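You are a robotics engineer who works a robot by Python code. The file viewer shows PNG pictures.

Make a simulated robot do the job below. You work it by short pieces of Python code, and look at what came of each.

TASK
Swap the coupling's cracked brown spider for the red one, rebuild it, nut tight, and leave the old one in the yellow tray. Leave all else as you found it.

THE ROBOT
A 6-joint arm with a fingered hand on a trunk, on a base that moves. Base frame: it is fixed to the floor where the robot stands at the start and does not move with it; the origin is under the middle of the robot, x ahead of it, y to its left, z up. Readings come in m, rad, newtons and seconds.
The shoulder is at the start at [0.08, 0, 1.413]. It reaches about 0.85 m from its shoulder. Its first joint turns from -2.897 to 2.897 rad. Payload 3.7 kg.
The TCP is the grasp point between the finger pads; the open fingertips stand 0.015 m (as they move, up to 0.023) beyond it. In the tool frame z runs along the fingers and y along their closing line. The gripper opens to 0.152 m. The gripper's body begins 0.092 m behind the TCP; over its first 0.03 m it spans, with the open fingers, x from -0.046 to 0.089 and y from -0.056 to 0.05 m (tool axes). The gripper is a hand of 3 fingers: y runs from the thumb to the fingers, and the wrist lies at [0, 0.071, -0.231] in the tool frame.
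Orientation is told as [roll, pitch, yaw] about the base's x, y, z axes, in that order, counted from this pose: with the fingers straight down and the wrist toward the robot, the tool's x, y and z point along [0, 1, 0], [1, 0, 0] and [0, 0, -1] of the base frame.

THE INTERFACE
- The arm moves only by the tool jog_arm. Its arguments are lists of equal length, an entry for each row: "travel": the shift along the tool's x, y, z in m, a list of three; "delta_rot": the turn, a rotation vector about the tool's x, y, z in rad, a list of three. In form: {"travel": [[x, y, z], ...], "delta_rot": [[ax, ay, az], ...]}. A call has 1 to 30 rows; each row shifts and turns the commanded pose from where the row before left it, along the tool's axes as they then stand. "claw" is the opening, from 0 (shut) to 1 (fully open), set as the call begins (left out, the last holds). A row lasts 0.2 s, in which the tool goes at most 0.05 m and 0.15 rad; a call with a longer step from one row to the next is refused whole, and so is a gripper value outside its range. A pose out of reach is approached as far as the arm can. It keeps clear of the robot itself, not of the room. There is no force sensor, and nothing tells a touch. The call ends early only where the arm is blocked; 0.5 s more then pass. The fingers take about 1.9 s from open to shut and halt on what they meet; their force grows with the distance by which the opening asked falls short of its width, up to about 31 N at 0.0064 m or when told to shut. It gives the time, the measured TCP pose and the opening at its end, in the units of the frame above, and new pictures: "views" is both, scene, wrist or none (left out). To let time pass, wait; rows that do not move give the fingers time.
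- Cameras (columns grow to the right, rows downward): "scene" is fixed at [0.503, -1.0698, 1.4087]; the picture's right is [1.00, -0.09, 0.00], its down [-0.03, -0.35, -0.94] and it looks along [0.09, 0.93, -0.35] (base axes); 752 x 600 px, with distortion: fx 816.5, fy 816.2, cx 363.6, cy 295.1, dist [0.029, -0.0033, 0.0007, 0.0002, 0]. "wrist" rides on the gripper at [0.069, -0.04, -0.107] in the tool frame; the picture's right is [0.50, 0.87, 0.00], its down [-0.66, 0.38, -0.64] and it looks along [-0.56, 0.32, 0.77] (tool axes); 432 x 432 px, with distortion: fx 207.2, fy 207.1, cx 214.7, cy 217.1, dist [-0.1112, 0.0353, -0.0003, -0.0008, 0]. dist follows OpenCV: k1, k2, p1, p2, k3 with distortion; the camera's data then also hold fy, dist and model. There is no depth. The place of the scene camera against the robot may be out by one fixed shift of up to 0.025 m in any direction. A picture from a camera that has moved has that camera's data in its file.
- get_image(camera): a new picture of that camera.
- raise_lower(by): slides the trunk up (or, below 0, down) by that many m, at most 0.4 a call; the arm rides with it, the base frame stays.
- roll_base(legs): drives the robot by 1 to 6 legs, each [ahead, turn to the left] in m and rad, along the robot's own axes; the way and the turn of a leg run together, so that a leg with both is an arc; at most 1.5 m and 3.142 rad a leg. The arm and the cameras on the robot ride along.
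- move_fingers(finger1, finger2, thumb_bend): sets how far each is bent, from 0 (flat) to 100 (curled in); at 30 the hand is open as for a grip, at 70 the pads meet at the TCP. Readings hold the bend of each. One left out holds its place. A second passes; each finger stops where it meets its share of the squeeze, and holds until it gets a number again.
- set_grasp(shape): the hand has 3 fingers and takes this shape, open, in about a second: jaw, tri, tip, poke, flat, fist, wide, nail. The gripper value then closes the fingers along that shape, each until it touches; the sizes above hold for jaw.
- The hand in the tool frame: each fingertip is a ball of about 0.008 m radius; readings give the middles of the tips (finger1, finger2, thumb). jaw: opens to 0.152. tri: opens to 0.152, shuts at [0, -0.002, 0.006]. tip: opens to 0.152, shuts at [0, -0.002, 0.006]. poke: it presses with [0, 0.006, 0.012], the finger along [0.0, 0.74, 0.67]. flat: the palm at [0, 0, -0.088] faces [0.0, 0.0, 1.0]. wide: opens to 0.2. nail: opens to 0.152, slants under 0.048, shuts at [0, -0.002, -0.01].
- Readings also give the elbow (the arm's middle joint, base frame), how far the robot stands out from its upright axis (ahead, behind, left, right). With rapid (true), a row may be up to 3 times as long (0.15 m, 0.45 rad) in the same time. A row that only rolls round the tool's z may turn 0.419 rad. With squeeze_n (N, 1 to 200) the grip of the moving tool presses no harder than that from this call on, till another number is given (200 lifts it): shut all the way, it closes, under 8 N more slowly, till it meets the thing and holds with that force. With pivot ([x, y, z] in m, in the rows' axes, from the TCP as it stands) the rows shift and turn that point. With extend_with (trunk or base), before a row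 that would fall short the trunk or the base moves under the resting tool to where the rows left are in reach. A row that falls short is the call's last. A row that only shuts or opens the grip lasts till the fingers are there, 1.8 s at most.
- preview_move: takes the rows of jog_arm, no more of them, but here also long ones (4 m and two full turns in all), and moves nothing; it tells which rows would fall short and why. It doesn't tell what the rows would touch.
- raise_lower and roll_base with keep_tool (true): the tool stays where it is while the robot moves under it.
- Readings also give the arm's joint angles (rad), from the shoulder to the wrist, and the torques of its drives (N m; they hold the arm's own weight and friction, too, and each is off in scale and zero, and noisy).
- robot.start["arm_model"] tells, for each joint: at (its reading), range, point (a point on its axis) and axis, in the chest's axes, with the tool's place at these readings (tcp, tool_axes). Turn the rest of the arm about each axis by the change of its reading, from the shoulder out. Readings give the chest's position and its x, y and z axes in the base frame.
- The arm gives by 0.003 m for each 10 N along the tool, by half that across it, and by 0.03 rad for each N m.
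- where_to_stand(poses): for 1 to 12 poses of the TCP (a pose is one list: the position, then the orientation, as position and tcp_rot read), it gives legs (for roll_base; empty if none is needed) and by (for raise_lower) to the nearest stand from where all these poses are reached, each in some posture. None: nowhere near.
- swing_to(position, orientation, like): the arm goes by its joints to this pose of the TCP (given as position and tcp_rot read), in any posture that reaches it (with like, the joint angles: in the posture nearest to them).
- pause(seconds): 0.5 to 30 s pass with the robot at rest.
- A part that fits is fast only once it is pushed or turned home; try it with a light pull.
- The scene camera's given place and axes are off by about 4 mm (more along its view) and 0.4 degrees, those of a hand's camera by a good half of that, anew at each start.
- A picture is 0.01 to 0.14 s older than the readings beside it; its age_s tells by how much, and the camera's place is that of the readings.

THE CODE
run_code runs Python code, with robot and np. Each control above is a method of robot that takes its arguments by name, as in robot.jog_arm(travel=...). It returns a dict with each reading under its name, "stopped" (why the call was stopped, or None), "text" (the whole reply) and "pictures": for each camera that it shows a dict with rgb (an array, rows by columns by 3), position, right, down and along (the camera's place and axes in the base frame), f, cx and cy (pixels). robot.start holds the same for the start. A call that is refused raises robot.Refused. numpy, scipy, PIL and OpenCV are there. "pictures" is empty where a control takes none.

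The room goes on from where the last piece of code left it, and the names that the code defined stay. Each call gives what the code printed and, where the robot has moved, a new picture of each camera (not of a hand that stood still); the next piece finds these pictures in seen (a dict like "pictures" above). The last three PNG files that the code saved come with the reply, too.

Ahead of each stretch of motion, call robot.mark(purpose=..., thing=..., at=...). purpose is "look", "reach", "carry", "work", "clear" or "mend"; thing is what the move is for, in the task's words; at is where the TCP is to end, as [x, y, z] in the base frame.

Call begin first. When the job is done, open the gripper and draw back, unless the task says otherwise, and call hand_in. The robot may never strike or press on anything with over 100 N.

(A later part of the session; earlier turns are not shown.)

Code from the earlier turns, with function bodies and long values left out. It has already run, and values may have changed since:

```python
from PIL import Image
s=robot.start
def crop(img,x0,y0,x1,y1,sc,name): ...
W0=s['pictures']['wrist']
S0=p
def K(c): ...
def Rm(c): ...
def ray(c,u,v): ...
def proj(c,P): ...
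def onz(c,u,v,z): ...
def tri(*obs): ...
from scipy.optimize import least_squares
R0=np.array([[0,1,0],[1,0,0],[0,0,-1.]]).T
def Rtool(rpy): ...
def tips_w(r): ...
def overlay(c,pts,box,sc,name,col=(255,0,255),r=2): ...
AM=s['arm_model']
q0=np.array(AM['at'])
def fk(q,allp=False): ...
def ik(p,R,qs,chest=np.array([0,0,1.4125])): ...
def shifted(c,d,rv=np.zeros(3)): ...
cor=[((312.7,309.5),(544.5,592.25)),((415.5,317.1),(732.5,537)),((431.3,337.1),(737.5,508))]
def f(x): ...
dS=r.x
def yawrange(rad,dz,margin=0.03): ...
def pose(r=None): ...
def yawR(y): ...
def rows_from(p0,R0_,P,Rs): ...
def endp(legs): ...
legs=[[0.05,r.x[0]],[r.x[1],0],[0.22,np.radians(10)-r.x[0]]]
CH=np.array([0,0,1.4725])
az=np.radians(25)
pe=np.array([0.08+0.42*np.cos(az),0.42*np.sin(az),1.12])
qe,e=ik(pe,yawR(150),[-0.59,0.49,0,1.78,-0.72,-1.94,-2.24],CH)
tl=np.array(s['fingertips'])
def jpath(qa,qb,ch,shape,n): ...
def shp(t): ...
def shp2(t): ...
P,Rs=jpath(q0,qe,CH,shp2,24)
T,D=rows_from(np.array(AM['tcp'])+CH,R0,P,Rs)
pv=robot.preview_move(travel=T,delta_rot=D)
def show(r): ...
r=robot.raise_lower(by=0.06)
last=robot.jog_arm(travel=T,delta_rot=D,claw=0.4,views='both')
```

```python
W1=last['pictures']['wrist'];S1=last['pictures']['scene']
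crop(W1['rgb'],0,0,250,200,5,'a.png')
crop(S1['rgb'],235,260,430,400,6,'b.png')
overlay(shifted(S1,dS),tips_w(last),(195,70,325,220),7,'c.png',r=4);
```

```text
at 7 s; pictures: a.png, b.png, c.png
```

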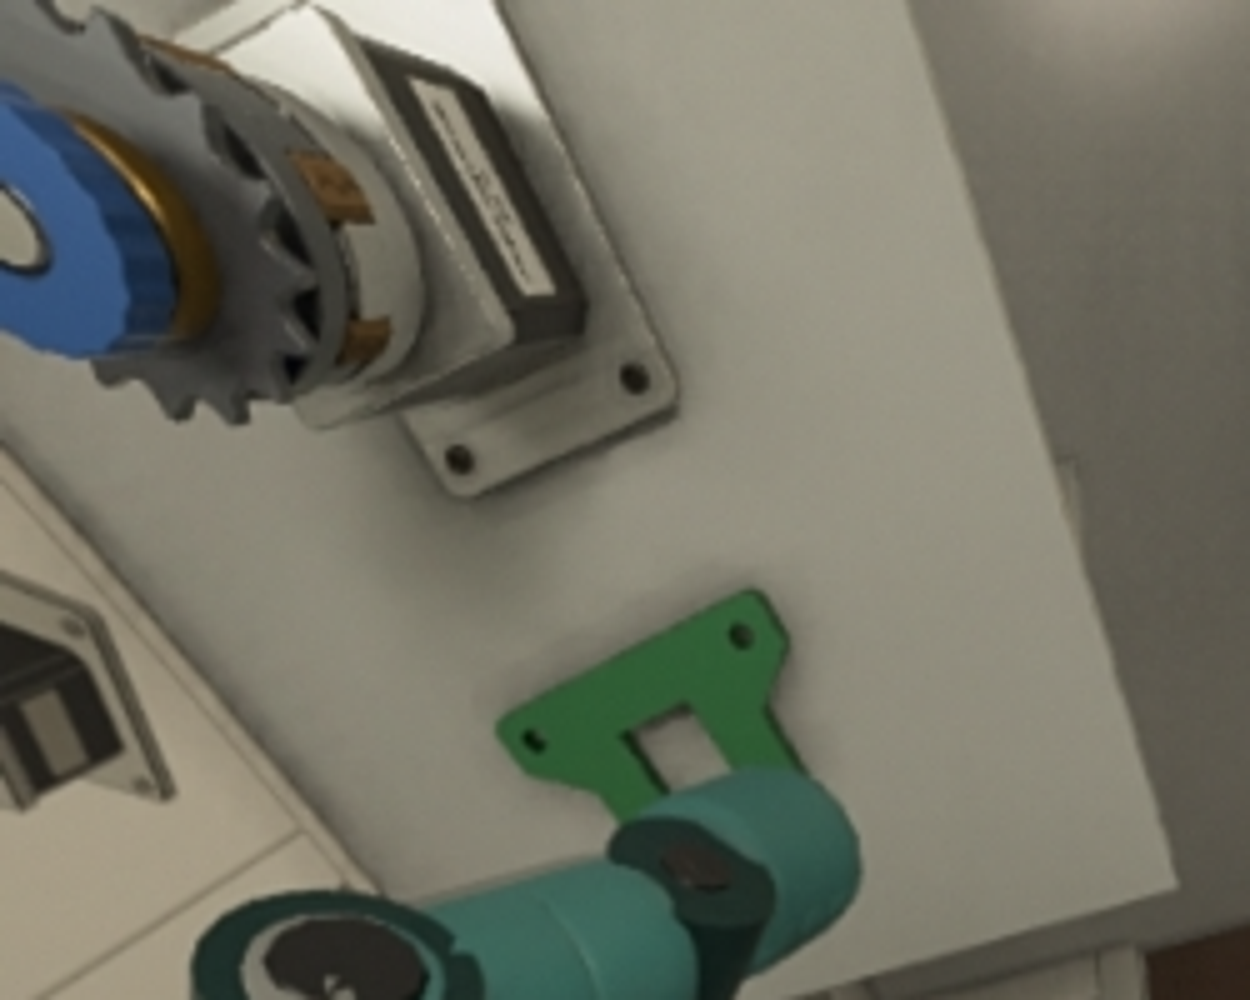

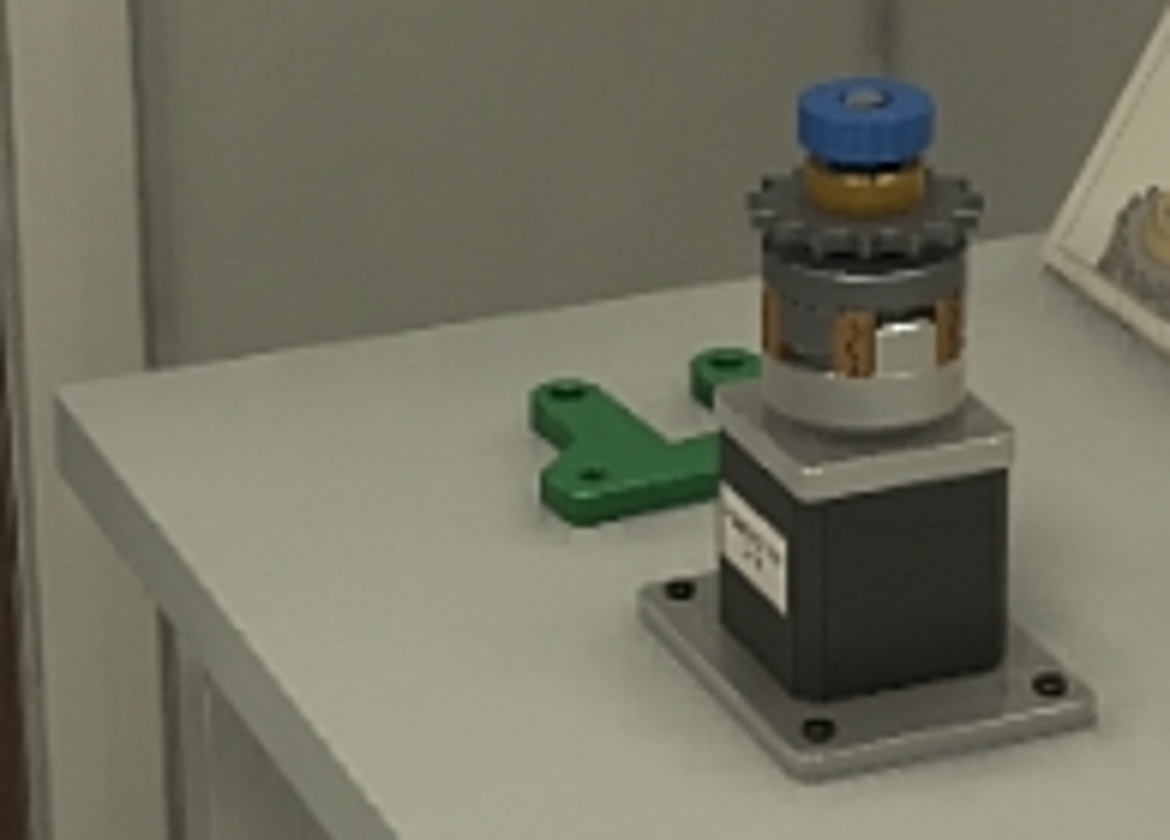

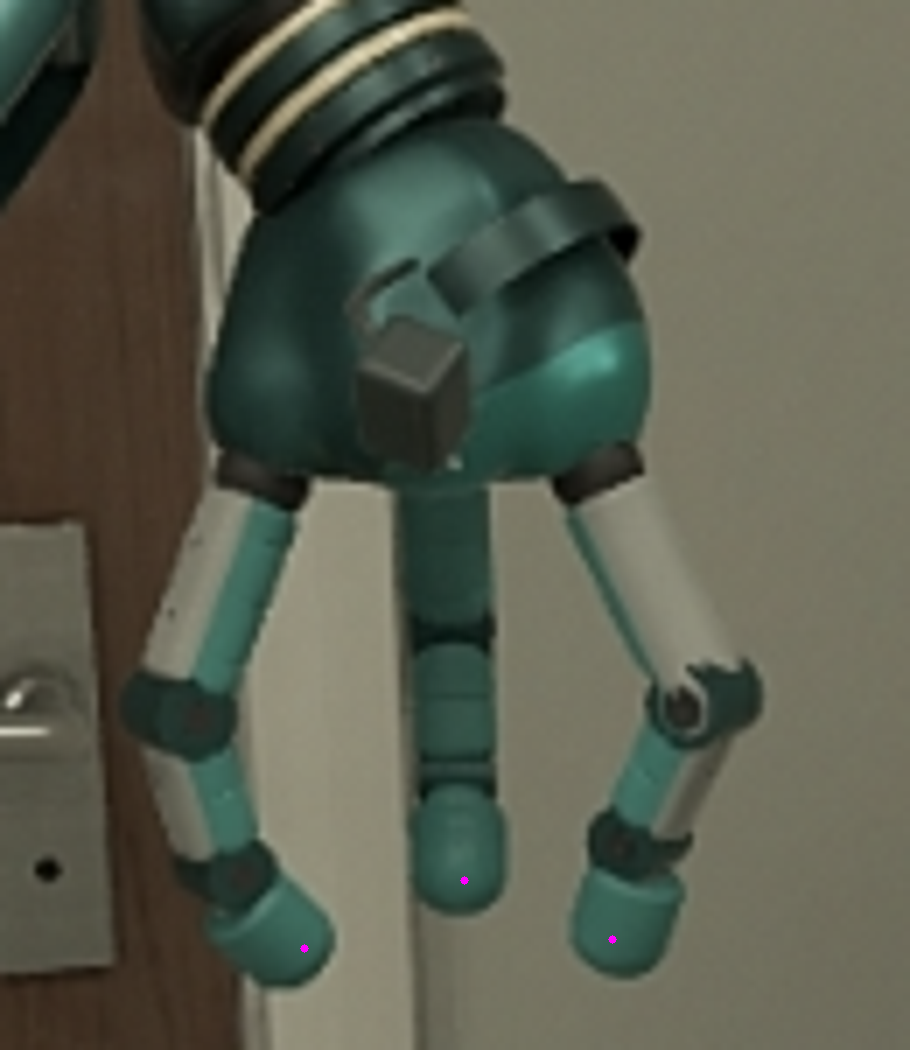

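```python
c1=lambda x,y,x0,y0,sc:(x0+x/sc-.5,y0+y/sc-.5)
S=shifted(S0,dS)
for a,b in [((634,378),(680,590)),((741,635),(592,474)),((1177,886),(55,391))]:
    print(tri((W1,*c1(*a,0,0,5)),(S,*c1(*b,235,260,6))))
legs=[[float(a),float(b)] for a,b in legs]
robot.mark(purpose='reach',thing='blue nut',at=[0.634,0.071,1.02])
last=robot.roll_base(legs=legs);show(last);print(last['text'])
```

```text
(array([0.5903, 0.1235, 0.8699]), [9.401512597849778e-05, 9.401512597835789e-05])
(array([0.5715, 0.1995, 0.8711]), [4.0523541542377115e-05, 4.052354154253482e-05])
(array([0.4184, 0.3024, 0.8595]), [0.0005748906277745406, 0.0005748906277745517])
{'stopped': None, 'time': 15.2, 'position': [0.7417, -0.158, 1.1203], 'gripper_width': 0.0609, 'bend': [54.0, 54.0, 54.0], 'fingertips': [[0.0333, 0.0187, 0.0061], [-0.0332, 0.0189, 0.0059], [0.0001, -0.0384, 0.0058]], 'joint angles': [-0.586, 0.454, 0.0, 1.948, -0.668, -1.953, -2.429], 'joint torques': [0.43, 12.47, 0.84, 4.59, -0.36, 0.45, 0.1], 'chest position': [0.3128, -0.4015, 1.4727], 'robot x, y, heading': [0.3116, -0.4038, 0.148]} rpy [ -0.11   0.   158.31]
time: 15.2
position: [0.7417, -0.158, 1.1203]
tcp_rot: [-0.002, 0.0, 2.763]
gripper_width: 0.0609
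shape: jaw
bend: [54.0, 54.0, 54.0]
fingertips: [[0.0333, 0.0187, 0.0061], [-0.0332, 0.0189, 0.0059], [0.0001, -0.0384, 0.0058]]
joint angles: [-0.586, 0.454, 0.0, 1.948, -0.668, -1.953, -2.429]
joint torques: [0.43, 12.47, 0.84, 4.59, -0.36, 0.45, 0.1]
elbow: [0.5275, -0.2691, 1.1824]
trunk travel left (down, up): [-0.834, 0.006]
robot x, y, heading: [0.3116, -0.4038, 0.148]
stands out: [0.533, 0.268, 0.304, 0.304]
chest position: [0.3128, -0.4015, 1.4727]
chest axes: [[0.9893, 0.146, 0.0001], [-0.146, 0.9893, 0.0001], [-0.0001, -0.0001, 1.0]]
at 15 s; pictures: scene, wrist
```

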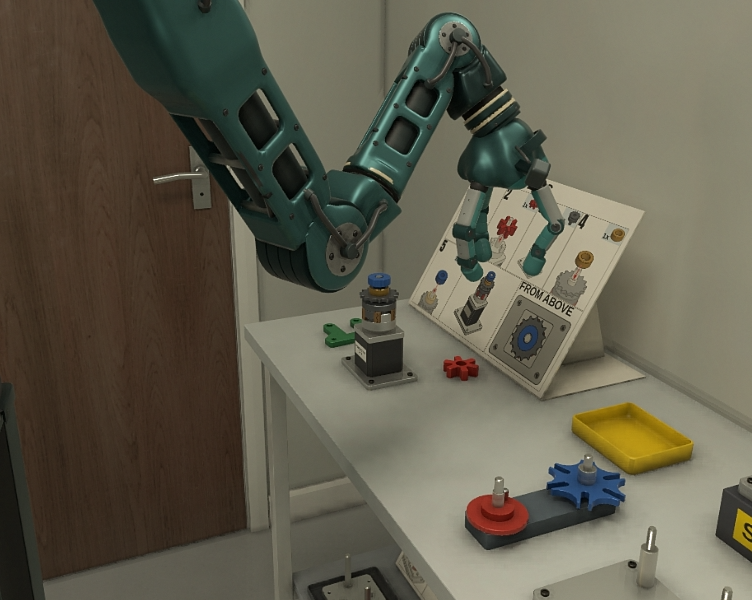

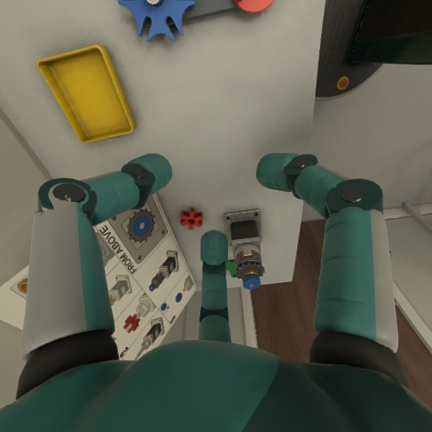

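```python
W2=robot.get_image(camera='wrist')['pictures']['wrist']
crop(W2['rgb'],165,195,285,300,9,'a.png')
crop(W2['rgb'],25,0,285,155,4.5,'b.png')
def chest(r=None):
    r=r or last; return np.array(r['chest position']),np.array(r['chest axes']).T
def ikw(p,R,qs,r=None,dz=0):
    c,A=chest(r); return ik(A.T@(np.array(p)-c-[0,0,dz]),A.T@R,qs,np.zeros(3))
for z in (1.022,1.07):
  q=np.array(last['joint angles'])
  for y in list(range(240,110,-10)):
    q,e=ikw([0.634,0.071,z],yawR(y),q if y<240 else [-0.9,0.6,0,1.3,0,-1.1,-3]);print(z,y,q.round(2),round(e,4))
```

```text
1.022 240 [-0.95  0.5   0.    1.45 -0.03 -1.25 -3.1 ] 0.0
1.022 230 [-0.97  0.5   0.    1.44 -0.17 -1.26 -2.9 ] 0.0
1.022 220 [-1.    0.51  0.    1.42 -0.29 -1.3  -2.71] 0.0
1.022 210 [-1.02  0.53  0.    1.38 -0.41 -1.34 -2.52] 0.0
1.022 200 [-1.04  0.56  0.    1.33 -0.51 -1.41 -2.35] 0.0
1.022 190 [-1.06  0.59  0.    1.27 -0.59 -1.48 -2.18] 0.0
1.022 180 [-1.07  0.63  0.    1.2  -0.65 -1.55 -2.01] 0.0
1.022 170 [-1.07  0.67  0.    1.12 -0.69 -1.63 -1.85] 0.0
1.022 160 [-1.08  0.72  0.    1.03 -0.71 -1.71 -1.69] 0.0
1.022 150 [-1.07  0.77  0.    0.93 -0.7  -1.78 -1.52] 0.0
1.022 140 [-1.07  0.83  0.    0.81 -0.68 -1.84 -1.35] 0.0
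1.022 130 [-1.06  0.9   0.    0.67 -0.63 -1.89 -1.17] 0.0
1.022 120 [-1.05  0.99  0.    0.47 -0.56 -1.89 -0.96] 0.0
1.07 240 [-0.95  0.54  0.    1.56 -0.03 -1.4  -3.1 ] 0.0
1.07 230 [-0.97  0.55  0.    1.55 -0.16 -1.42 -2.93] 0.0
1.07 220 [-1.    0.56  0.    1.53 -0.28 -1.44 -2.75] 0.0
1.07 210 [-1.02  0.58  0.    1.49 -0.4  -1.49 -2.58] 0.0
1.07 200 [-1.04  0.6   0.    1.45 -0.5  -1.54 -2.42] 0.0
1.07 190 [-1.06  0.63  0.    1.39 -0.58 -1.61 -2.26] 0.0
1.07 180 [-1.07  0.67  0.    1.33 -0.65 -1.68 -2.1 ] 0.0
1.07 170 [-1.07  0.7   0.    1.25 -0.7  -1.75 -1.95] 0.0
1.07 160 [-1.08  0.75  0.    1.17 -0.73 -1.83 -1.79] 0.0
1.07 150 [-1.07  0.79  0.    1.08 -0.74 -1.91 -1.64] 0.0
1.07 140 [-1.07  0.84  0.    0.98 -0.72 -1.98 -1.47] 0.0
1.07 130 [-1.06  0.89  0.    0.87 -0.68 -2.04 -1.29] 0.0
1.07 120 [-1.05  0.95  0.    0.76 -0.62 -2.09 -1.11] 0.0
at 15 s; pictures: a.png, b.png
```

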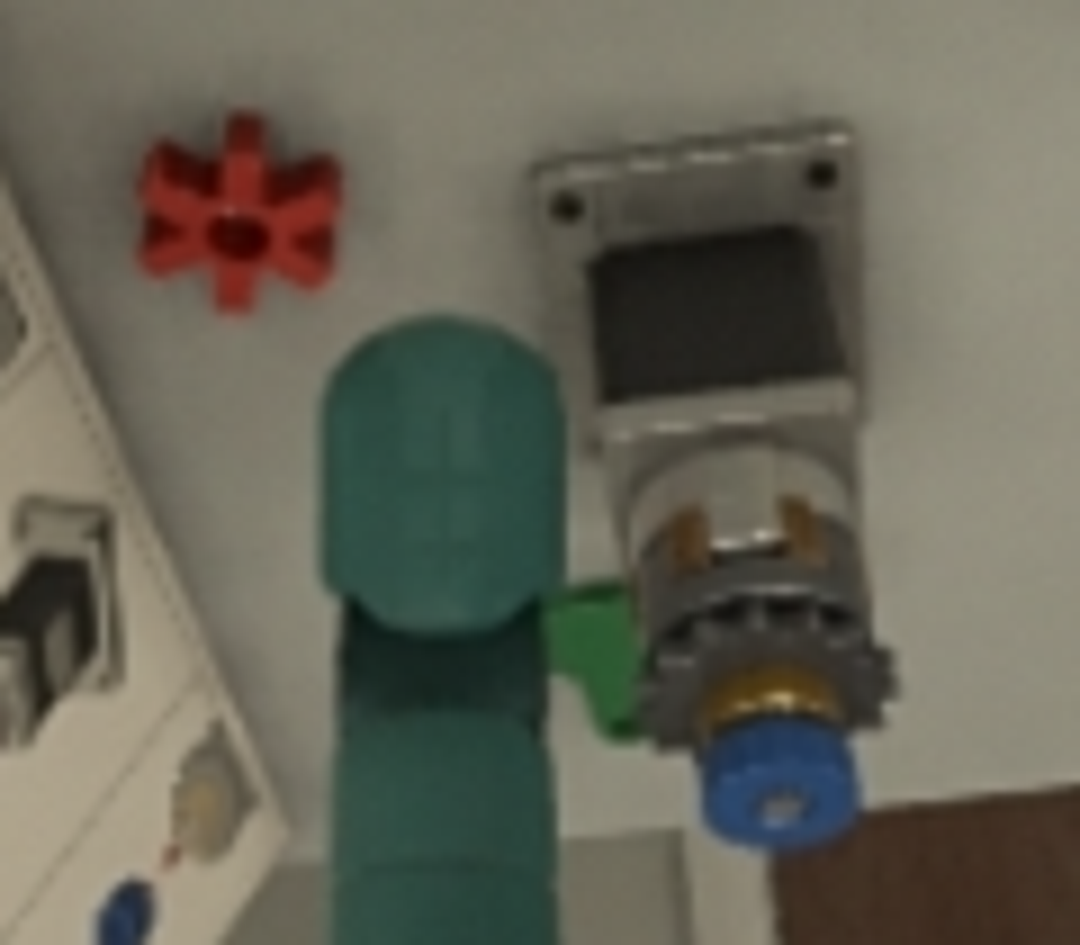

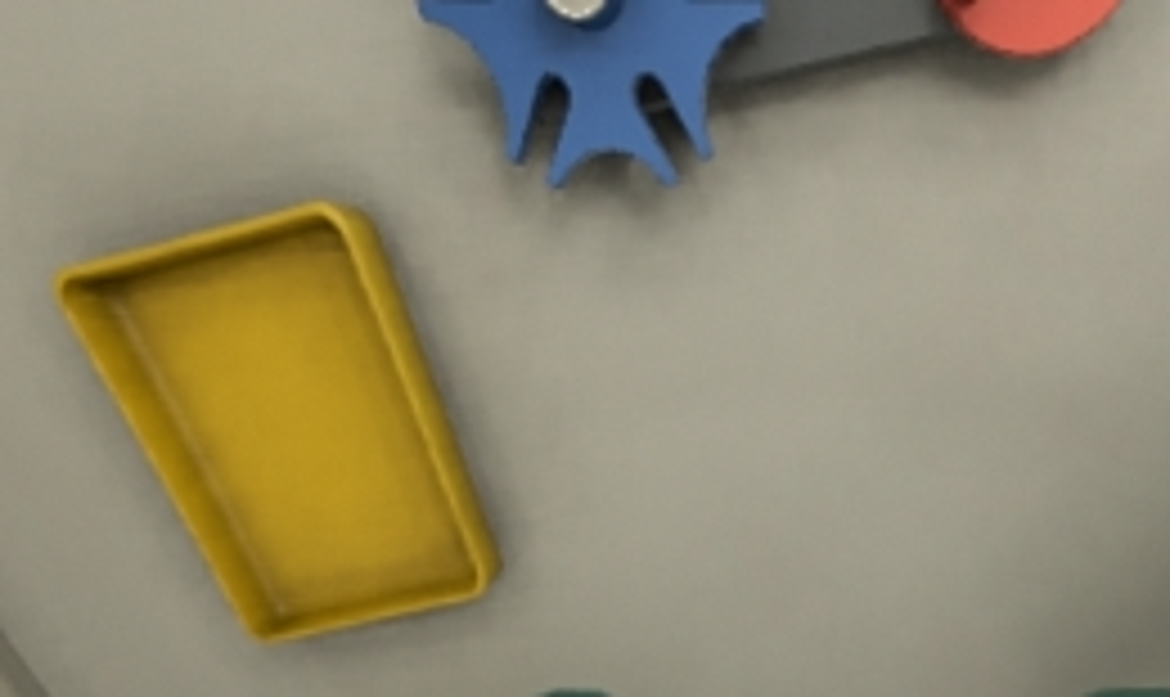

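```python
obsv={
'top':[('W1',c1(3,226,0,0,5)),('W2',c1(782,803,165,195,9)),('S',c1(866,98,235,260,6))],
'scr_nl':[('W2',c1(820,174,165,195,9)),('S',c1(819,729,235,260,6))],
'scr_nr':[('W2',c1(567,207,165,195,9)),('S',c1(1050,685,235,260,6))],
'scr_fl':[('W1',c1(634,378,0,0,5)),('S',c1(680,590,235,260,6))],
'g':[('W1',c1(741,635,0,0,5)),('S',c1(592,474,235,260,6))],
'corner':[('W1',c1(1177,886,0,0,5)),('S',c1(55,391,235,260,6))],
'red':[('W2',c1(239,237,165,195,9)),('S',c1(906,650,310,255,6))],
'tr1':[('W2',c1(64,280,25,0,4.5)),('S',c1(1008,208,440,390,4))],
'tr2':[('W2',c1(333,208,25,0,4.5)),('S',c1(767,273,440,390,4))],
'tr3':[('W2',c1(482,590,25,0,4.5)),('S',c1(535,103,440,390,4))],
'tr4':[('W2',c1(264,637,25,0,4.5)),('S',c1(757,52,440,390,4))],
}
cams=dict(W0=W0,W1=W1,W2=W2,S=S)
for k,o in obsv.items(): print(k,tri(*[(cams[c],*uv) for c,uv in o]))
```

```text
top (array([0.6352, 0.092 , 1.0165]), [0.001050688543905916, 0.0005756733763309243, 0.0012088466204769038])
scr_nl (array([0.6192, 0.0405, 0.8688]), [0.00027474214795950534, 0.00027474214795938234])
scr_nr (array([0.6802, 0.0599, 0.8689]), [2.2453278122972772e-05, 2.2453278122983638e-05])
scr_fl (array([0.5903, 0.1235, 0.8699]), [9.401512597849778e-05, 9.401512597835789e-05])
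g (array([0.5715, 0.1995, 0.8711]), [4.0523541542377115e-05, 4.052354154253482e-05])
corner (array([0.4184, 0.3024, 0.8595]), [0.0005748906277745406, 0.0005748906277745517])
red (array([0.7616, 0.0744, 0.8769]), [0.0003895845404965641, 0.00038958454049645884])
tr1 (array([ 0.9977, -0.1966,  0.8846]), [0.0020309739694678993, 0.0020309739694677345])
tr2 (array([ 0.9091, -0.2253,  0.8843]), [0.0009076246903674458, 0.0009076246903671077])
tr3 (array([ 0.8745, -0.1146,  0.8834]), [0.00120791859565567, 0.0012079185956557794])
tr4 (array([ 0.9623, -0.0869,  0.8833]), [0.0015292302054223821, 0.0015292302054223483])
at 15 s; pictures: none, as the robot has not moved
```

```python
robot.mark(purpose='reach',thing='blue nut',at=[0.635,0.092,1.016])
last=robot.roll_base(legs=[[0.025,0.21]]);show(last)
W3=robot.get_image(camera='wrist')['pictures']['wrist']
c,A=chest();sh=c+A@[0.08,0,0];print(sh,np.linalg.norm(sh[:2]-[0.635,0.092]))
for z in (1.016,1.03,1.06):
  q=np.array(last['joint angles'])
  for y in list(range(240,100,-10)):
    q,e=ikw([0.635,0.092,z],yawR(y),q if y<240 else [-0.9,0.6,0,1.3,0,-1.1,-3])
    if y>220 or y<160: print(z,y,q.round(2),round(e,4))
Image.fromarray(W3['rgb']).resize((1080,1080),Image.BICUBIC).save('a.png')
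```

```text
{'stopped': None, 'time': 16.8, 'position': [0.7072, -0.069, 1.1198], 'gripper_width': 0.0609, 'bend': [54.0, 54.0, 54.0], 'fingertips': [[0.0333, 0.0187, 0.0061], [-0.0332, 0.0189, 0.0059], [0.0001, -0.0384, 0.0058]], 'joint angles': [-0.588, 0.454, 0.0, 1.948, -0.668, -1.953, -2.428], 'joint torques': [0.1, 12.68, 0.92, 4.31, -0.41, 0.31, 0.07], 'chest position': [0.3365, -0.3956, 1.4736], 'robot x, y, heading': [0.3347, -0.394, 0.353]} rpy [ -0.11  -0.06 170.17]
[ 0.4115 -0.3679  1.4735] 0.5112928815307328
1.016 240 [-0.78  0.47  0.    1.48 -0.06 -1.25 -3.06] 0.0
1.016 230 [-0.8   0.47  0.    1.47 -0.19 -1.26 -2.86] 0.0
1.016 150 [-0.9   0.75  0.    0.96 -0.7  -1.81 -1.5 ] 0.0
1.016 140 [-0.89  0.8   0.    0.85 -0.68 -1.87 -1.33] 0.0
1.016 130 [-0.88  0.86  0.    0.73 -0.63 -1.92 -1.15] 0.0
1.016 120 [-0.87  0.93  0.    0.57 -0.56 -1.94 -0.96] 0.0
1.016 110 [-0.85  1.05  0.    0.31 -0.46 -1.9  -0.74] 0.0
1.03 240 [-0.78  0.48  0.    1.51 -0.06 -1.29 -3.06] 0.0
1.03 230 [-0.8   0.48  0.    1.5  -0.19 -1.31 -2.87] 0.0
1.03 150 [-0.9   0.75  0.    1.01 -0.71 -1.85 -1.53] 0.0
1.03 140 [-0.89  0.8   0.    0.91 -0.69 -1.91 -1.37] 0.0
1.03 130 [-0.88  0.85  0.    0.79 -0.64 -1.97 -1.19] 0.0
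1.03 120 [-0.87  0.92  0.    0.67 -0.57 -2.01 -1.  ] 0.0
1.03 110 [-0.85  0.99  0.    0.51 -0.48 -2.01 -0.8 ] 0.0
1.06 240 [-0.78  0.51  0.    1.58 -0.05 -1.39 -3.07] 0.0
1.06 230 [-0.8   0.51  0.    1.57 -0.18 -1.41 -2.89] 0.0
1.06 150 [-0.9   0.76  0.    1.1  -0.73 -1.92 -1.6 ] 0.0
1.06 140 [-0.89  0.81  0.    1.01 -0.72 -1.99 -1.44] 0.0
1.06 130 [-0.88  0.85  0.    0.91 -0.67 -2.06 -1.27] 0.0
1.06 120 [-0.87  0.9   0.    0.8  -0.61 -2.11 -1.08] 0.0
1.06 110 [-0.85  0.96  0.    0.69 -0.52 -2.15 -0.89] 0.0
at 17 s; pictures: scene, wrist, a.png
```

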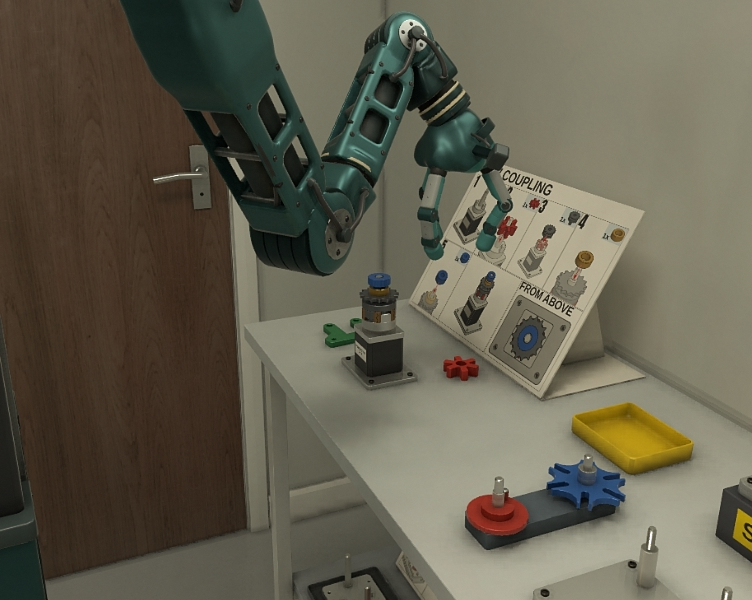

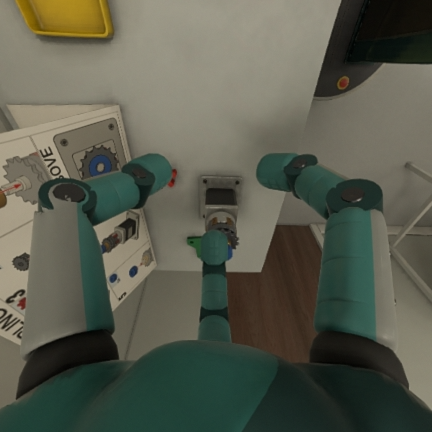

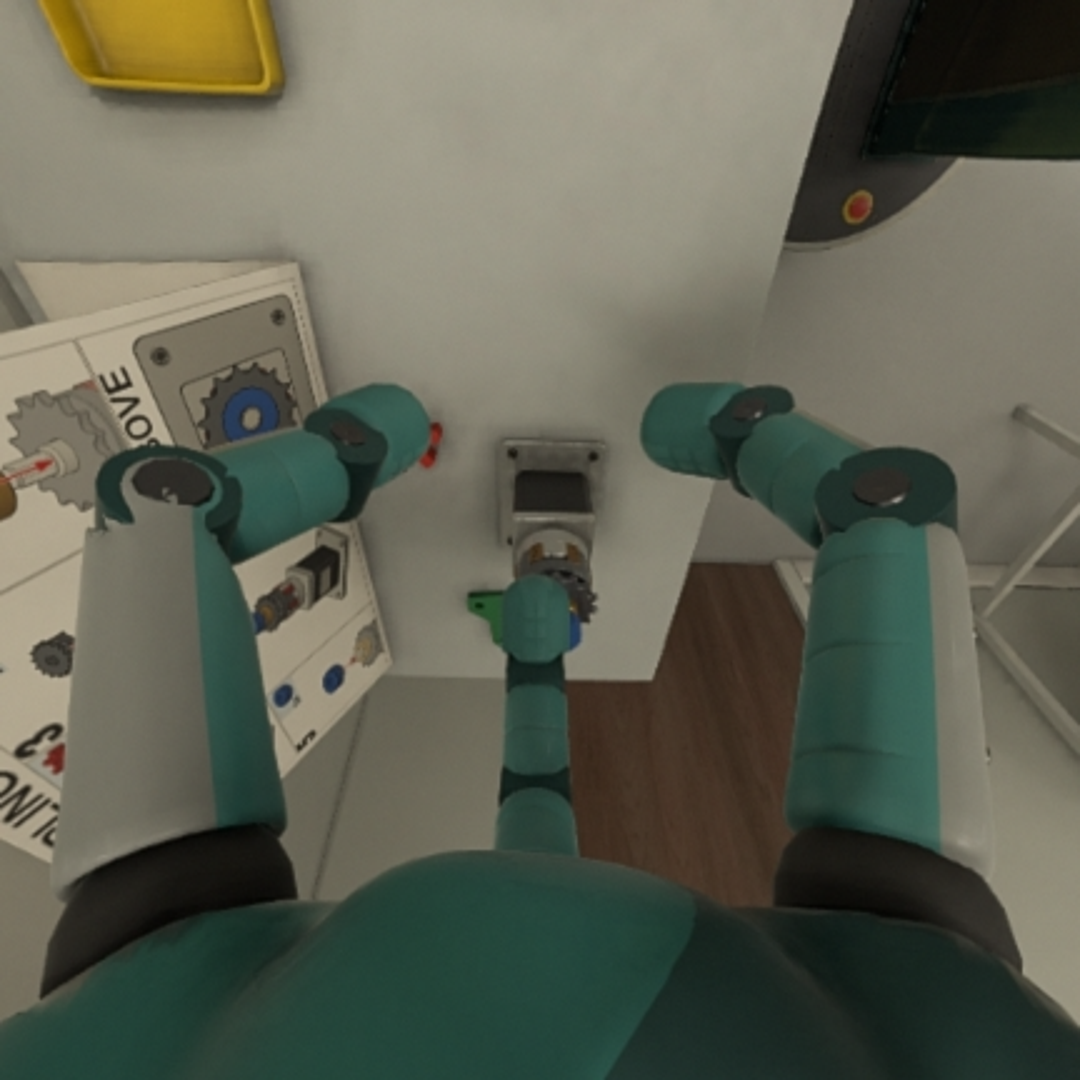

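```python
cmdp=np.array(last['position']);cmdy=np.degrees(last['tcp_rot'][2])%360
LOG=[]
def plan(wps,v=0.03,w=7.5,ease=True,p0=None,y0=None,blend=0.0):
    # wps: list of (x,y,z,yaw[,speed per row]); piecewise straight, per-row steps limited
    p=np.array(cmdp if p0 is None else p0,float);y=cmdy if y0 is None else y0;out=[]
    for wp in wps:
        pn=np.array(wp[:3],float);yn=wp[3];vv=wp[4] if len(wp)>4 else v
        n=int(max(1,np.ceil(np.linalg.norm(pn-p)/vv-1e-6),np.ceil(abs(yn-y)/w-1e-6)))
        for i in range(1,n+1): out.append(np.r_[p+(pn-p)*i/n,y+(yn-y)*i/n])
        p,y=pn,yn
    return np.array(out)
def torows(path):
    return rows_from(cmdp,yawR(cmdy),[a[:3] for a in path],[yawR(a[3]) for a in path])
def prev(path):
    T,D=torows(path);t=robot.preview_move(travel=T,delta_rot=D)['text'];return t.split('\n')[0]
def run(path,claw=None,views=None,quiet=False,**kw):
    global cmdp,cmdy,last
    T,D=torows(path)
    if claw is not None: kw['claw']=float(claw)
    if views: kw['views']=views
    last=robot.jog_arm(travel=T,delta_rot=D,**kw)
    cmdp=np.array(path[-1][:3]);cmdy=path[-1][3]
    LOG.append((cmdp.copy(),cmdy,last))
    if not quiet or last['stopped']: brief()
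    return last
def brief(r=None):
    r=r or last
    rp=np.degrees(r['tcp_rot']);rp[2]%=360
    print('t',r['time'],'stop',r['stopped'],'pos',r['position'],'err mm',((np.array(r['position'])-cmdp)*1000).round(1),'rpy',rp.round(2),'cmd y',round(cmdy,1),'w',r['gripper_width'],'\n  tips',r['fingertips'],'bend',r['bend'],'\n  q',r['joint angles'],'tq',r['joint torques'],'chest z',r['chest position'][2])
AX=np.array([0.635,0.092])
def curve(ctrl,n,ease=False):
    # Bezier from the commanded pose through control points (x,y,z,yaw)
    C=np.array([np.r_[cmdp,cmdy]]+[list(c) for c in ctrl],float);out=[]
    for t in np.linspace(0,1,n+1)[1:]:
        if ease: t=1-(1-t)**1.6
        Q=C.copy()
        while len(Q)>1: Q=Q[:-1]*(1-t)+Q[1:]*t
        out.append(Q[0])
    return np.array(out)
path=curve([(0.64,0.08,1.10,162),(*AX,1.052,148)],9,True)
print(prev(path))
robot.mark(purpose='reach',thing='blue nut',at=[0.635,0.092,1.016])
run(path,views='both');W4=last['pictures']['wrist']
crop(W4['rgb'],120,80,310,270,6,'a.png')
overlay(shifted(last['pictures']['scene'],dS),tips_w(last),(320,190,440,350),7,'b.png',r=3);
```

```text
every row is in reach
Traceback (most recent call last):
  File "code16", line 44, in <module>
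    run(path,views='both');W4=last['pictures']['wrist']
    ~~~^^^^^^^^^^^^^^^^^^^
  File "code16", line 22, in run
    last=robot.jog_arm(travel=T,delta_rot=D,**kw)
Refused: row 1 steps farther than a row can; nothing moved
at 17 s; pictures: scene, wrist
```

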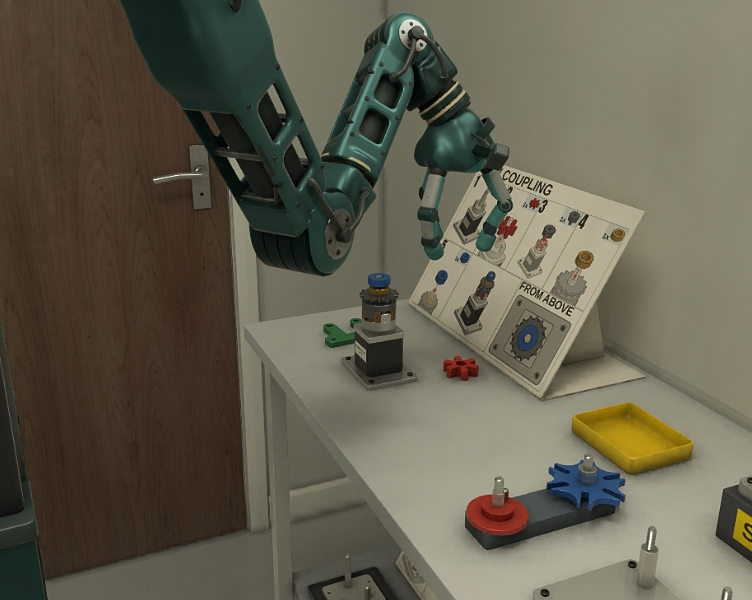

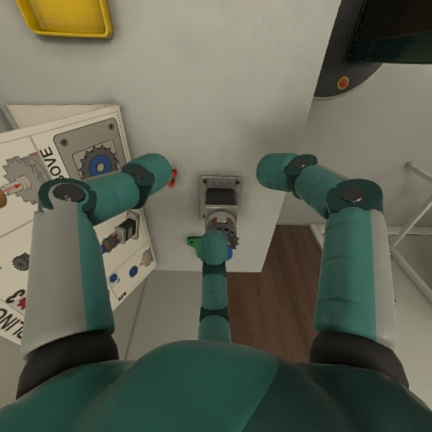

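```python
def curve(ctrl,v=0.03,w=7.5,slow=True):
    C=np.array([np.r_[cmdp,cmdy]]+[list(c) for c in ctrl],float);out=[]
    for t in np.linspace(0,1,401):
        Q=C.copy()
        while len(Q)>1: Q=Q[:-1]*(1-t)+Q[1:]*t
        out.append(Q[0])
    out=np.array(out);d=np.diff(out,axis=0)
    c=np.r_[0,np.cumsum(np.maximum(np.linalg.norm(d[:,:3],axis=1)/v,np.abs(d[:,3])/w))]
    L=c[-1];n=int(np.ceil(L))+(1 if slow else 0)
    wts=np.ones(n)
    if slow and n>2: wts[0]=0.6;wts[-1]=0.4
    sidx=np.cumsum(wts)/wts.sum()*L
    return np.array([[np.interp(a,c,out[:,k]) for k in range(4)] for a in sidx])
path=curve([(0.64,0.08,1.10,162),(*AX,1.052,148)])
robot.mark(purpose='reach',thing='blue nut',at=[0.635,0.092,1.016])
run(path,views='both');W4=last['pictures']['wrist']
crop(W4['rgb'],120,80,310,270,6,'a.png')
overlay(shifted(last['pictures']['scene'],dS),tips_w(last),(320,190,440,350),7,'b.png',r=3);
```

```text
t 18.9 stop None pos [0.6344, 0.0925, 1.0542] err mm [-0.6  0.5  2.2] rpy [  0.06   0.17 148.05] cmd y 148.0 w 0.0609 
  tips [[0.0333, 0.0187, 0.0061], [-0.0332, 0.0189, 0.0059], [0.0001, -0.0384, 0.0058]] bend [54.0, 54.0, 54.0] 
  q [-0.902, 0.768, 0.0, 1.059, -0.73, -1.922, -1.555] tq [0.39, 16.26, 0.85, 4.89, -0.55, -0.13, 0.07] chest z 1.4726
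at 19 s; pictures: scene, wrist, a.png, b.png
```

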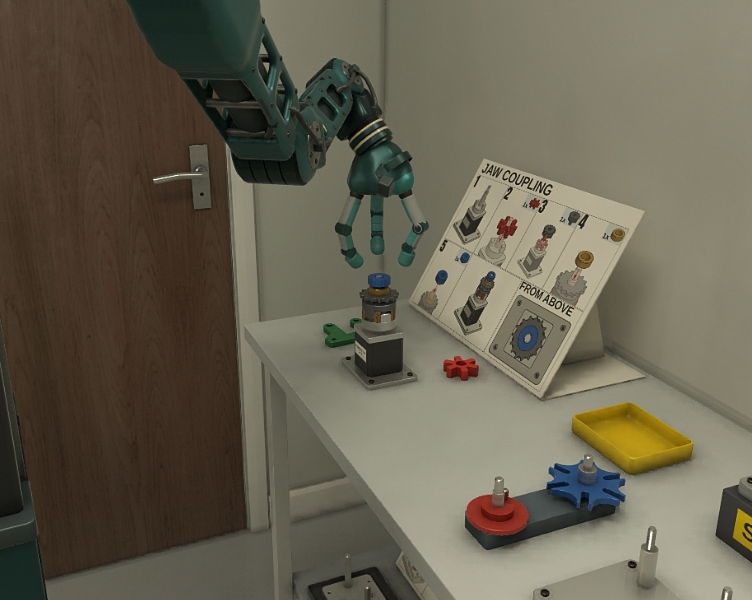

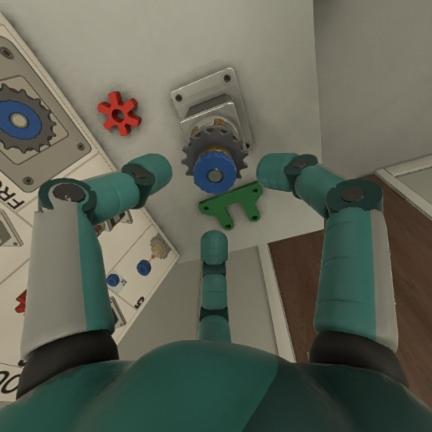

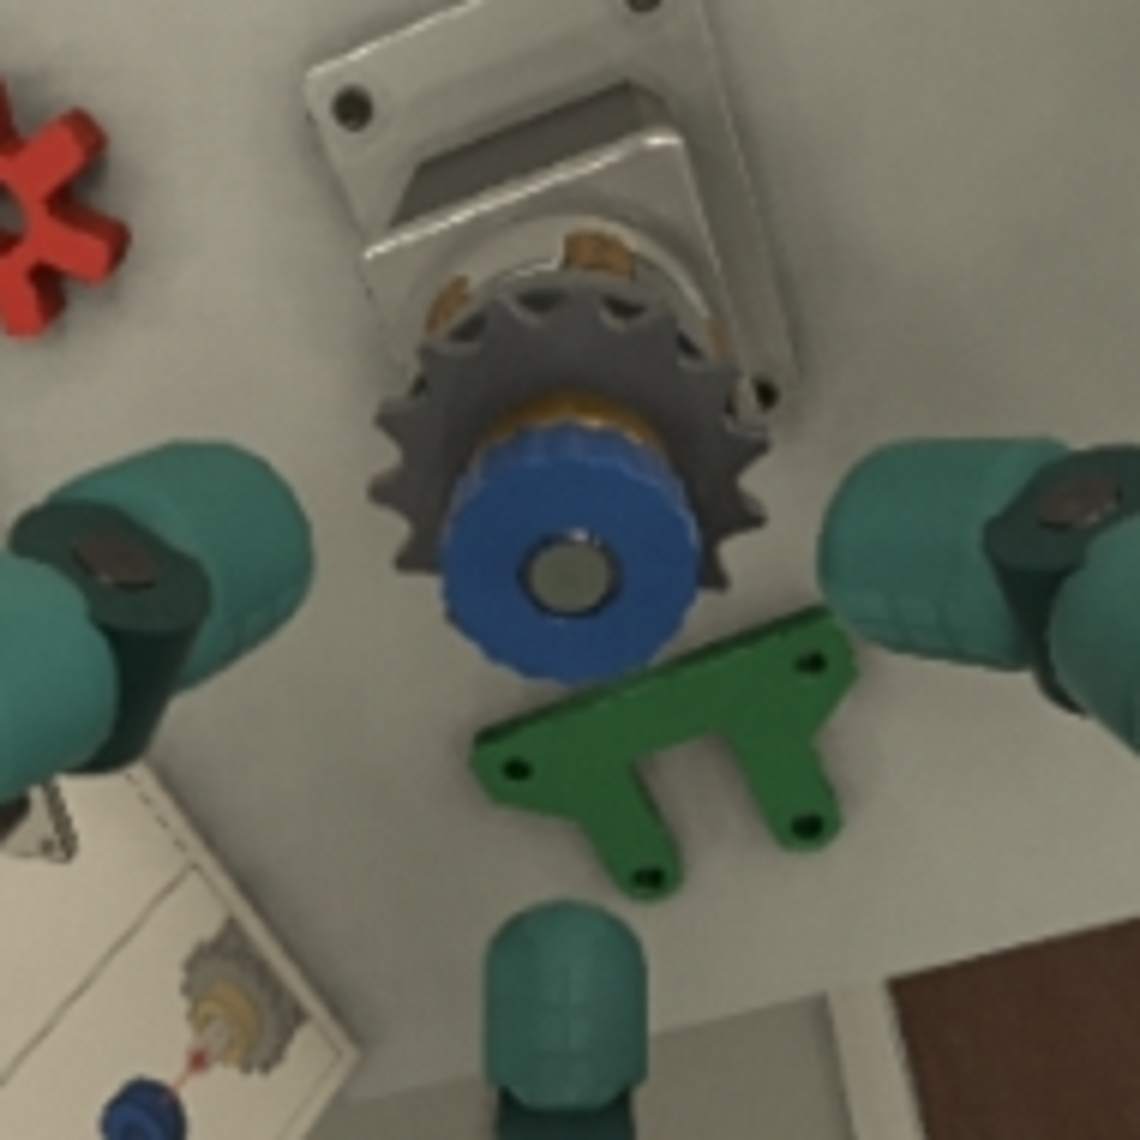

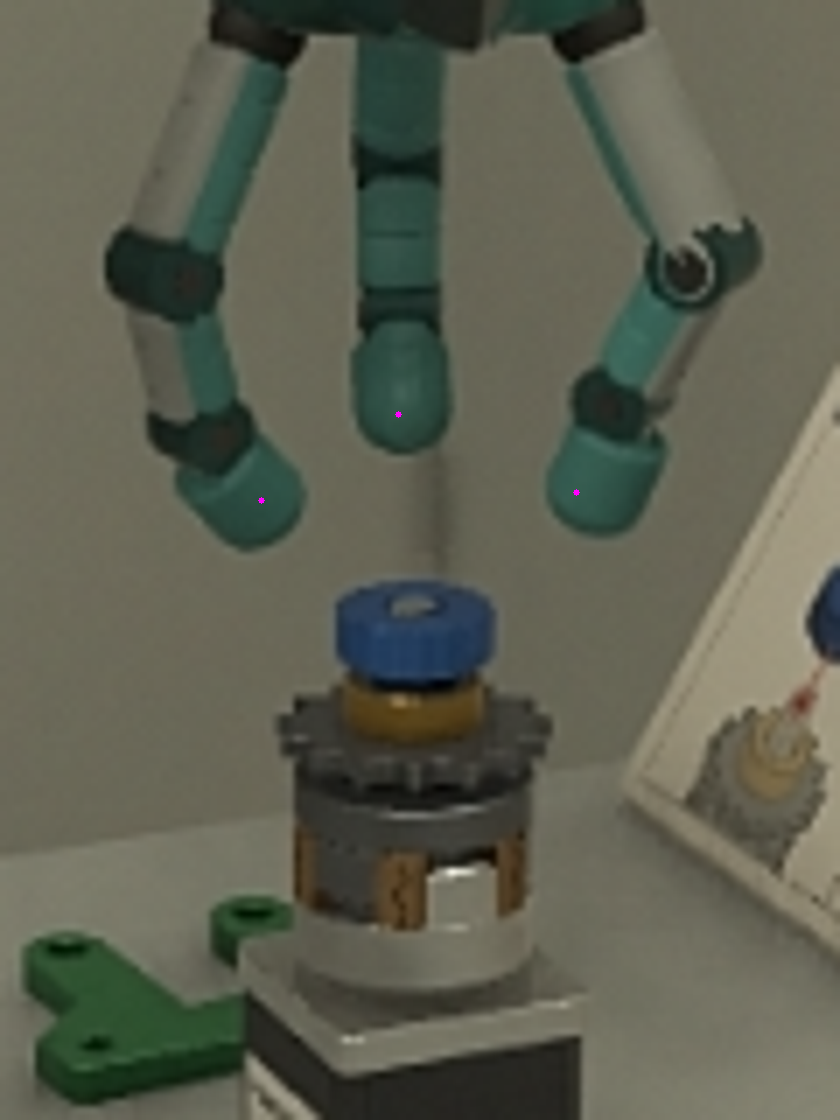

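```python
def blob(c,u,v,r=3):
    g=c['rgb'].astype(float).mean(2);x0,y0=int(round(u)),int(round(v))
    for _ in range(4):
        ys,xs=np.mgrid[y0-r-1:y0+r+2,x0-r-1:x0+r+2];m=(xs-u)**2+(ys-v)**2<=(r+.3)**2
        pt_=g[y0-r-1:y0+r+2,x0-r-1:x0+r+2];bg=np.percentile(pt_[m],70);w=np.clip(bg-pt_-5,0,None)*m
        u,v=(w*xs).sum()/w.sum(),(w*ys).sum()/w.sum();x0,y0=int(round(u)),int(round(v))
    return (u,v)
obsv['top'].append(('W4',c1(569,575,120,80,6)))
obsv['scr_nr']+=[('W4',blob(W4,*c1(352,107,120,80,6),4)),('W3',blob(W3,*c1(513,454,0,0,2.5)))]
obsv['scr_nl']+=[('W4',blob(W4,*c1(642,-5,120,80,6),4)),('W3',blob(W3,*c1(594,456,0,0,2.5)))]
obsv['scr_fl']+=[('W4',c1(765,394,120,80,6))]
obsv['g']+=[('W4',c1(811,662,120,80,6))]
obsv['g2']=[('W4',c1(516,769,120,80,6)),('W1',c1(534,741,0,0,5))]
obsv['g3']=[('W4',c1(807,826,120,80,6)),('S',c1(567,389,235,260,6))]
obsv['g4']=[('W4',c1(649,878,120,80,6)),('S',c1(726,359,235,260,6))]
obsv['scr_fr']=[('W1',c1(459,459,0,0,5)),('W3',c1(509,541,0,0,2.5))]
obsv['corner'].append(('W3',c1(654,681,0,0,2.5)))
for i,(a,b) in enumerate(cor): obsv['c%d'%i]=[('W0',a),('S',b)]
cams=dict(W0=W0,W1=W1,W2=W2,W3=W3,W4=W4,S=S0)
def wfix(c,m):
    # mount correction in camera axes
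    R=Rm(c);return shifted(c,R.T@m[:3],R.T@m[3:6])
def bundle():
    names=list(obsv);wn=[k for k in cams if k!='S']
    c0={k:(shifted(v,dS) if k=='S' else v) for k,v in cams.items()}
    X0=np.array([tri(*[(c0[c],*uv) for c,uv in obsv[k]])[0] for k in names])
    def mk(x):
        cc={'S':shifted(S0,x[:3],x[3:6])}
        for i,k in enumerate(wn): cc[k]=shifted(wfix(cams[k],x[6:12]),x[12+6*i:15+6*i],x[15+6*i:18+6*i])
        return cc
    n0=12+6*len(wn)
    def f(x):
        cc=mk(x);X=x[n0:].reshape(-1,3);r=[]
        for k,Pp in zip(names,X):
            for c,uv in obsv[k]: r+=list((proj(cc[c],Pp)[0]-uv)/(0.8 if k[:2] in('tr','c0','c1','c2') else 0.35))
        r+=list(x[:3]/0.015)+list(x[3:6]/0.005)+list(x[6:9]/0.0015)+list(x[9:12]/0.003)
        r+=list((x[12:n0].reshape(-1,6)/np.array([.0006]*3+[.0015]*3)).ravel())
        return np.array(r)
    x=np.r_[dS,np.zeros(n0-3),X0.ravel()]
    r=least_squares(f,x,x_scale=0.001,loss='soft_l1')
    return r,mk(r.x),dict(zip(names,r.x[n0:].reshape(-1,3)))
rb,CC,PT=bundle();print(rb.x[:12],np.sqrt(np.mean(rb.fun**2)));
for k,v in PT.items(): print(k,v)
print((PT['scr_nl']+PT['scr_nr']+PT['scr_fl']+PT['scr_fr'])/4)
```

```text
[ 0.0001  0.0215  0.004   0.0039 -0.0016 -0.0005 -0.0003  0.0006  0.0006
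 -0.0014  0.0025 -0.0023] 0.44227326343552487
top [0.6339 0.0941 1.0165]
scr_nl [0.6178 0.0406 0.8699]
scr_nr [0.6787 0.0607 0.8697]
scr_fl [0.5895 0.1259 0.8703]
g [0.571  0.2019 0.8711]
corner [0.418  0.3036 0.8602]
red [0.7599 0.0765 0.877 ]
tr1 [ 0.9946 -0.1942  0.8856]
tr2 [ 0.9065 -0.2233  0.8852]
tr3 [ 0.8724 -0.1127  0.8839]
tr4 [ 0.9595 -0.0851  0.8843]
g2 [0.6547 0.2374 0.8701]
g3 [0.5673 0.2594 0.8731]
g4 [0.6151 0.2798 0.8725]
scr_fr [0.652  0.1462 0.8685]
c0 [ 0.7355 -0.431   0.8739]
c1 [ 0.9594 -0.3626  0.8721]
c2 [ 0.9594 -0.362   0.9074]
[0.6345 0.0933 0.8696]
at 19 s; pictures: none, as the robot has not moved
```

```python
AX=np.array([0.634,0.094]);SC=CC['S'];MW=rb.x[6:12].copy();MS=rb.x[:6].copy()
def scam(c): return shifted(c,MS[:3],MS[3:6])
def wcam(c): return wfix(c,MW)
def zfront(v,rad,c=SC,ax=None):
    ax=AX if ax is None else ax
    d=c['position'][:2]-ax;d/=np.linalg.norm(d);xy=ax+d*rad
    return least_squares(lambda z:proj(c,[*xy,z[0]])[0,1]-v,[1.0]).x[0]
dist=np.linalg.norm(SC['position']-[*AX,1.0]);mm=dist/816.5/7;print(mm)
for nm,wd in dict(nut=496-335,spacer=486-343,spr=552-277,hub=534-293).items(): print(nm,wd*mm)
for nm,y,rad in [('nut top',632,.017),('nut bot',683,.017),('sp top',695,.015),('sp bot',742,.015),('spr top',767,.028),('spr bot',787,.028),('hub top',812,.025),('spider top',853,.025),('jaw top',872,.025),('spider bot',930,.025),('hub bot',990,.025)]:
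    print(nm,round(zfront(190+y/7-.5,rad),4))
def circ(ax,z,rad,n=40): a=np.linspace(0,2*np.pi,n,endpoint=False);return np.c_[ax[0]+rad*np.cos(a),ax[1]+rad*np.sin(a),np.full(n,z)]
pts=np.r_[circ(AX,1.0165,.017),circ(AX,1.0165,.006),circ(AX,0.9905,.029)]
overlay(CC['W4'],pts,(170,115,260,205),12,'a.png');
g=np.mean([robot.get_image(camera='scene')['pictures']['scene']['rgb'].astype(float) for i in range(4)],0)
crop(np.clip(g*1.4,0,255).astype(np.uint8),350,265,410,345,14,'b.png')
```

```text
0.0002137352346955717
nut 0.03441137278598704
spacer 0.030564138561466753
spr 0.05877718954128222
hub 0.05151019156163278
nut top 1.0164
nut bot 1.005
sp top 1.0016
sp bot 0.991
spr top 0.9903
spr bot 0.9858
hub top 0.979
spider top 0.9697
jaw top 0.9654
spider bot 0.9521
hub bot 0.9383
at 19 s; pictures: a.png, b.png
```

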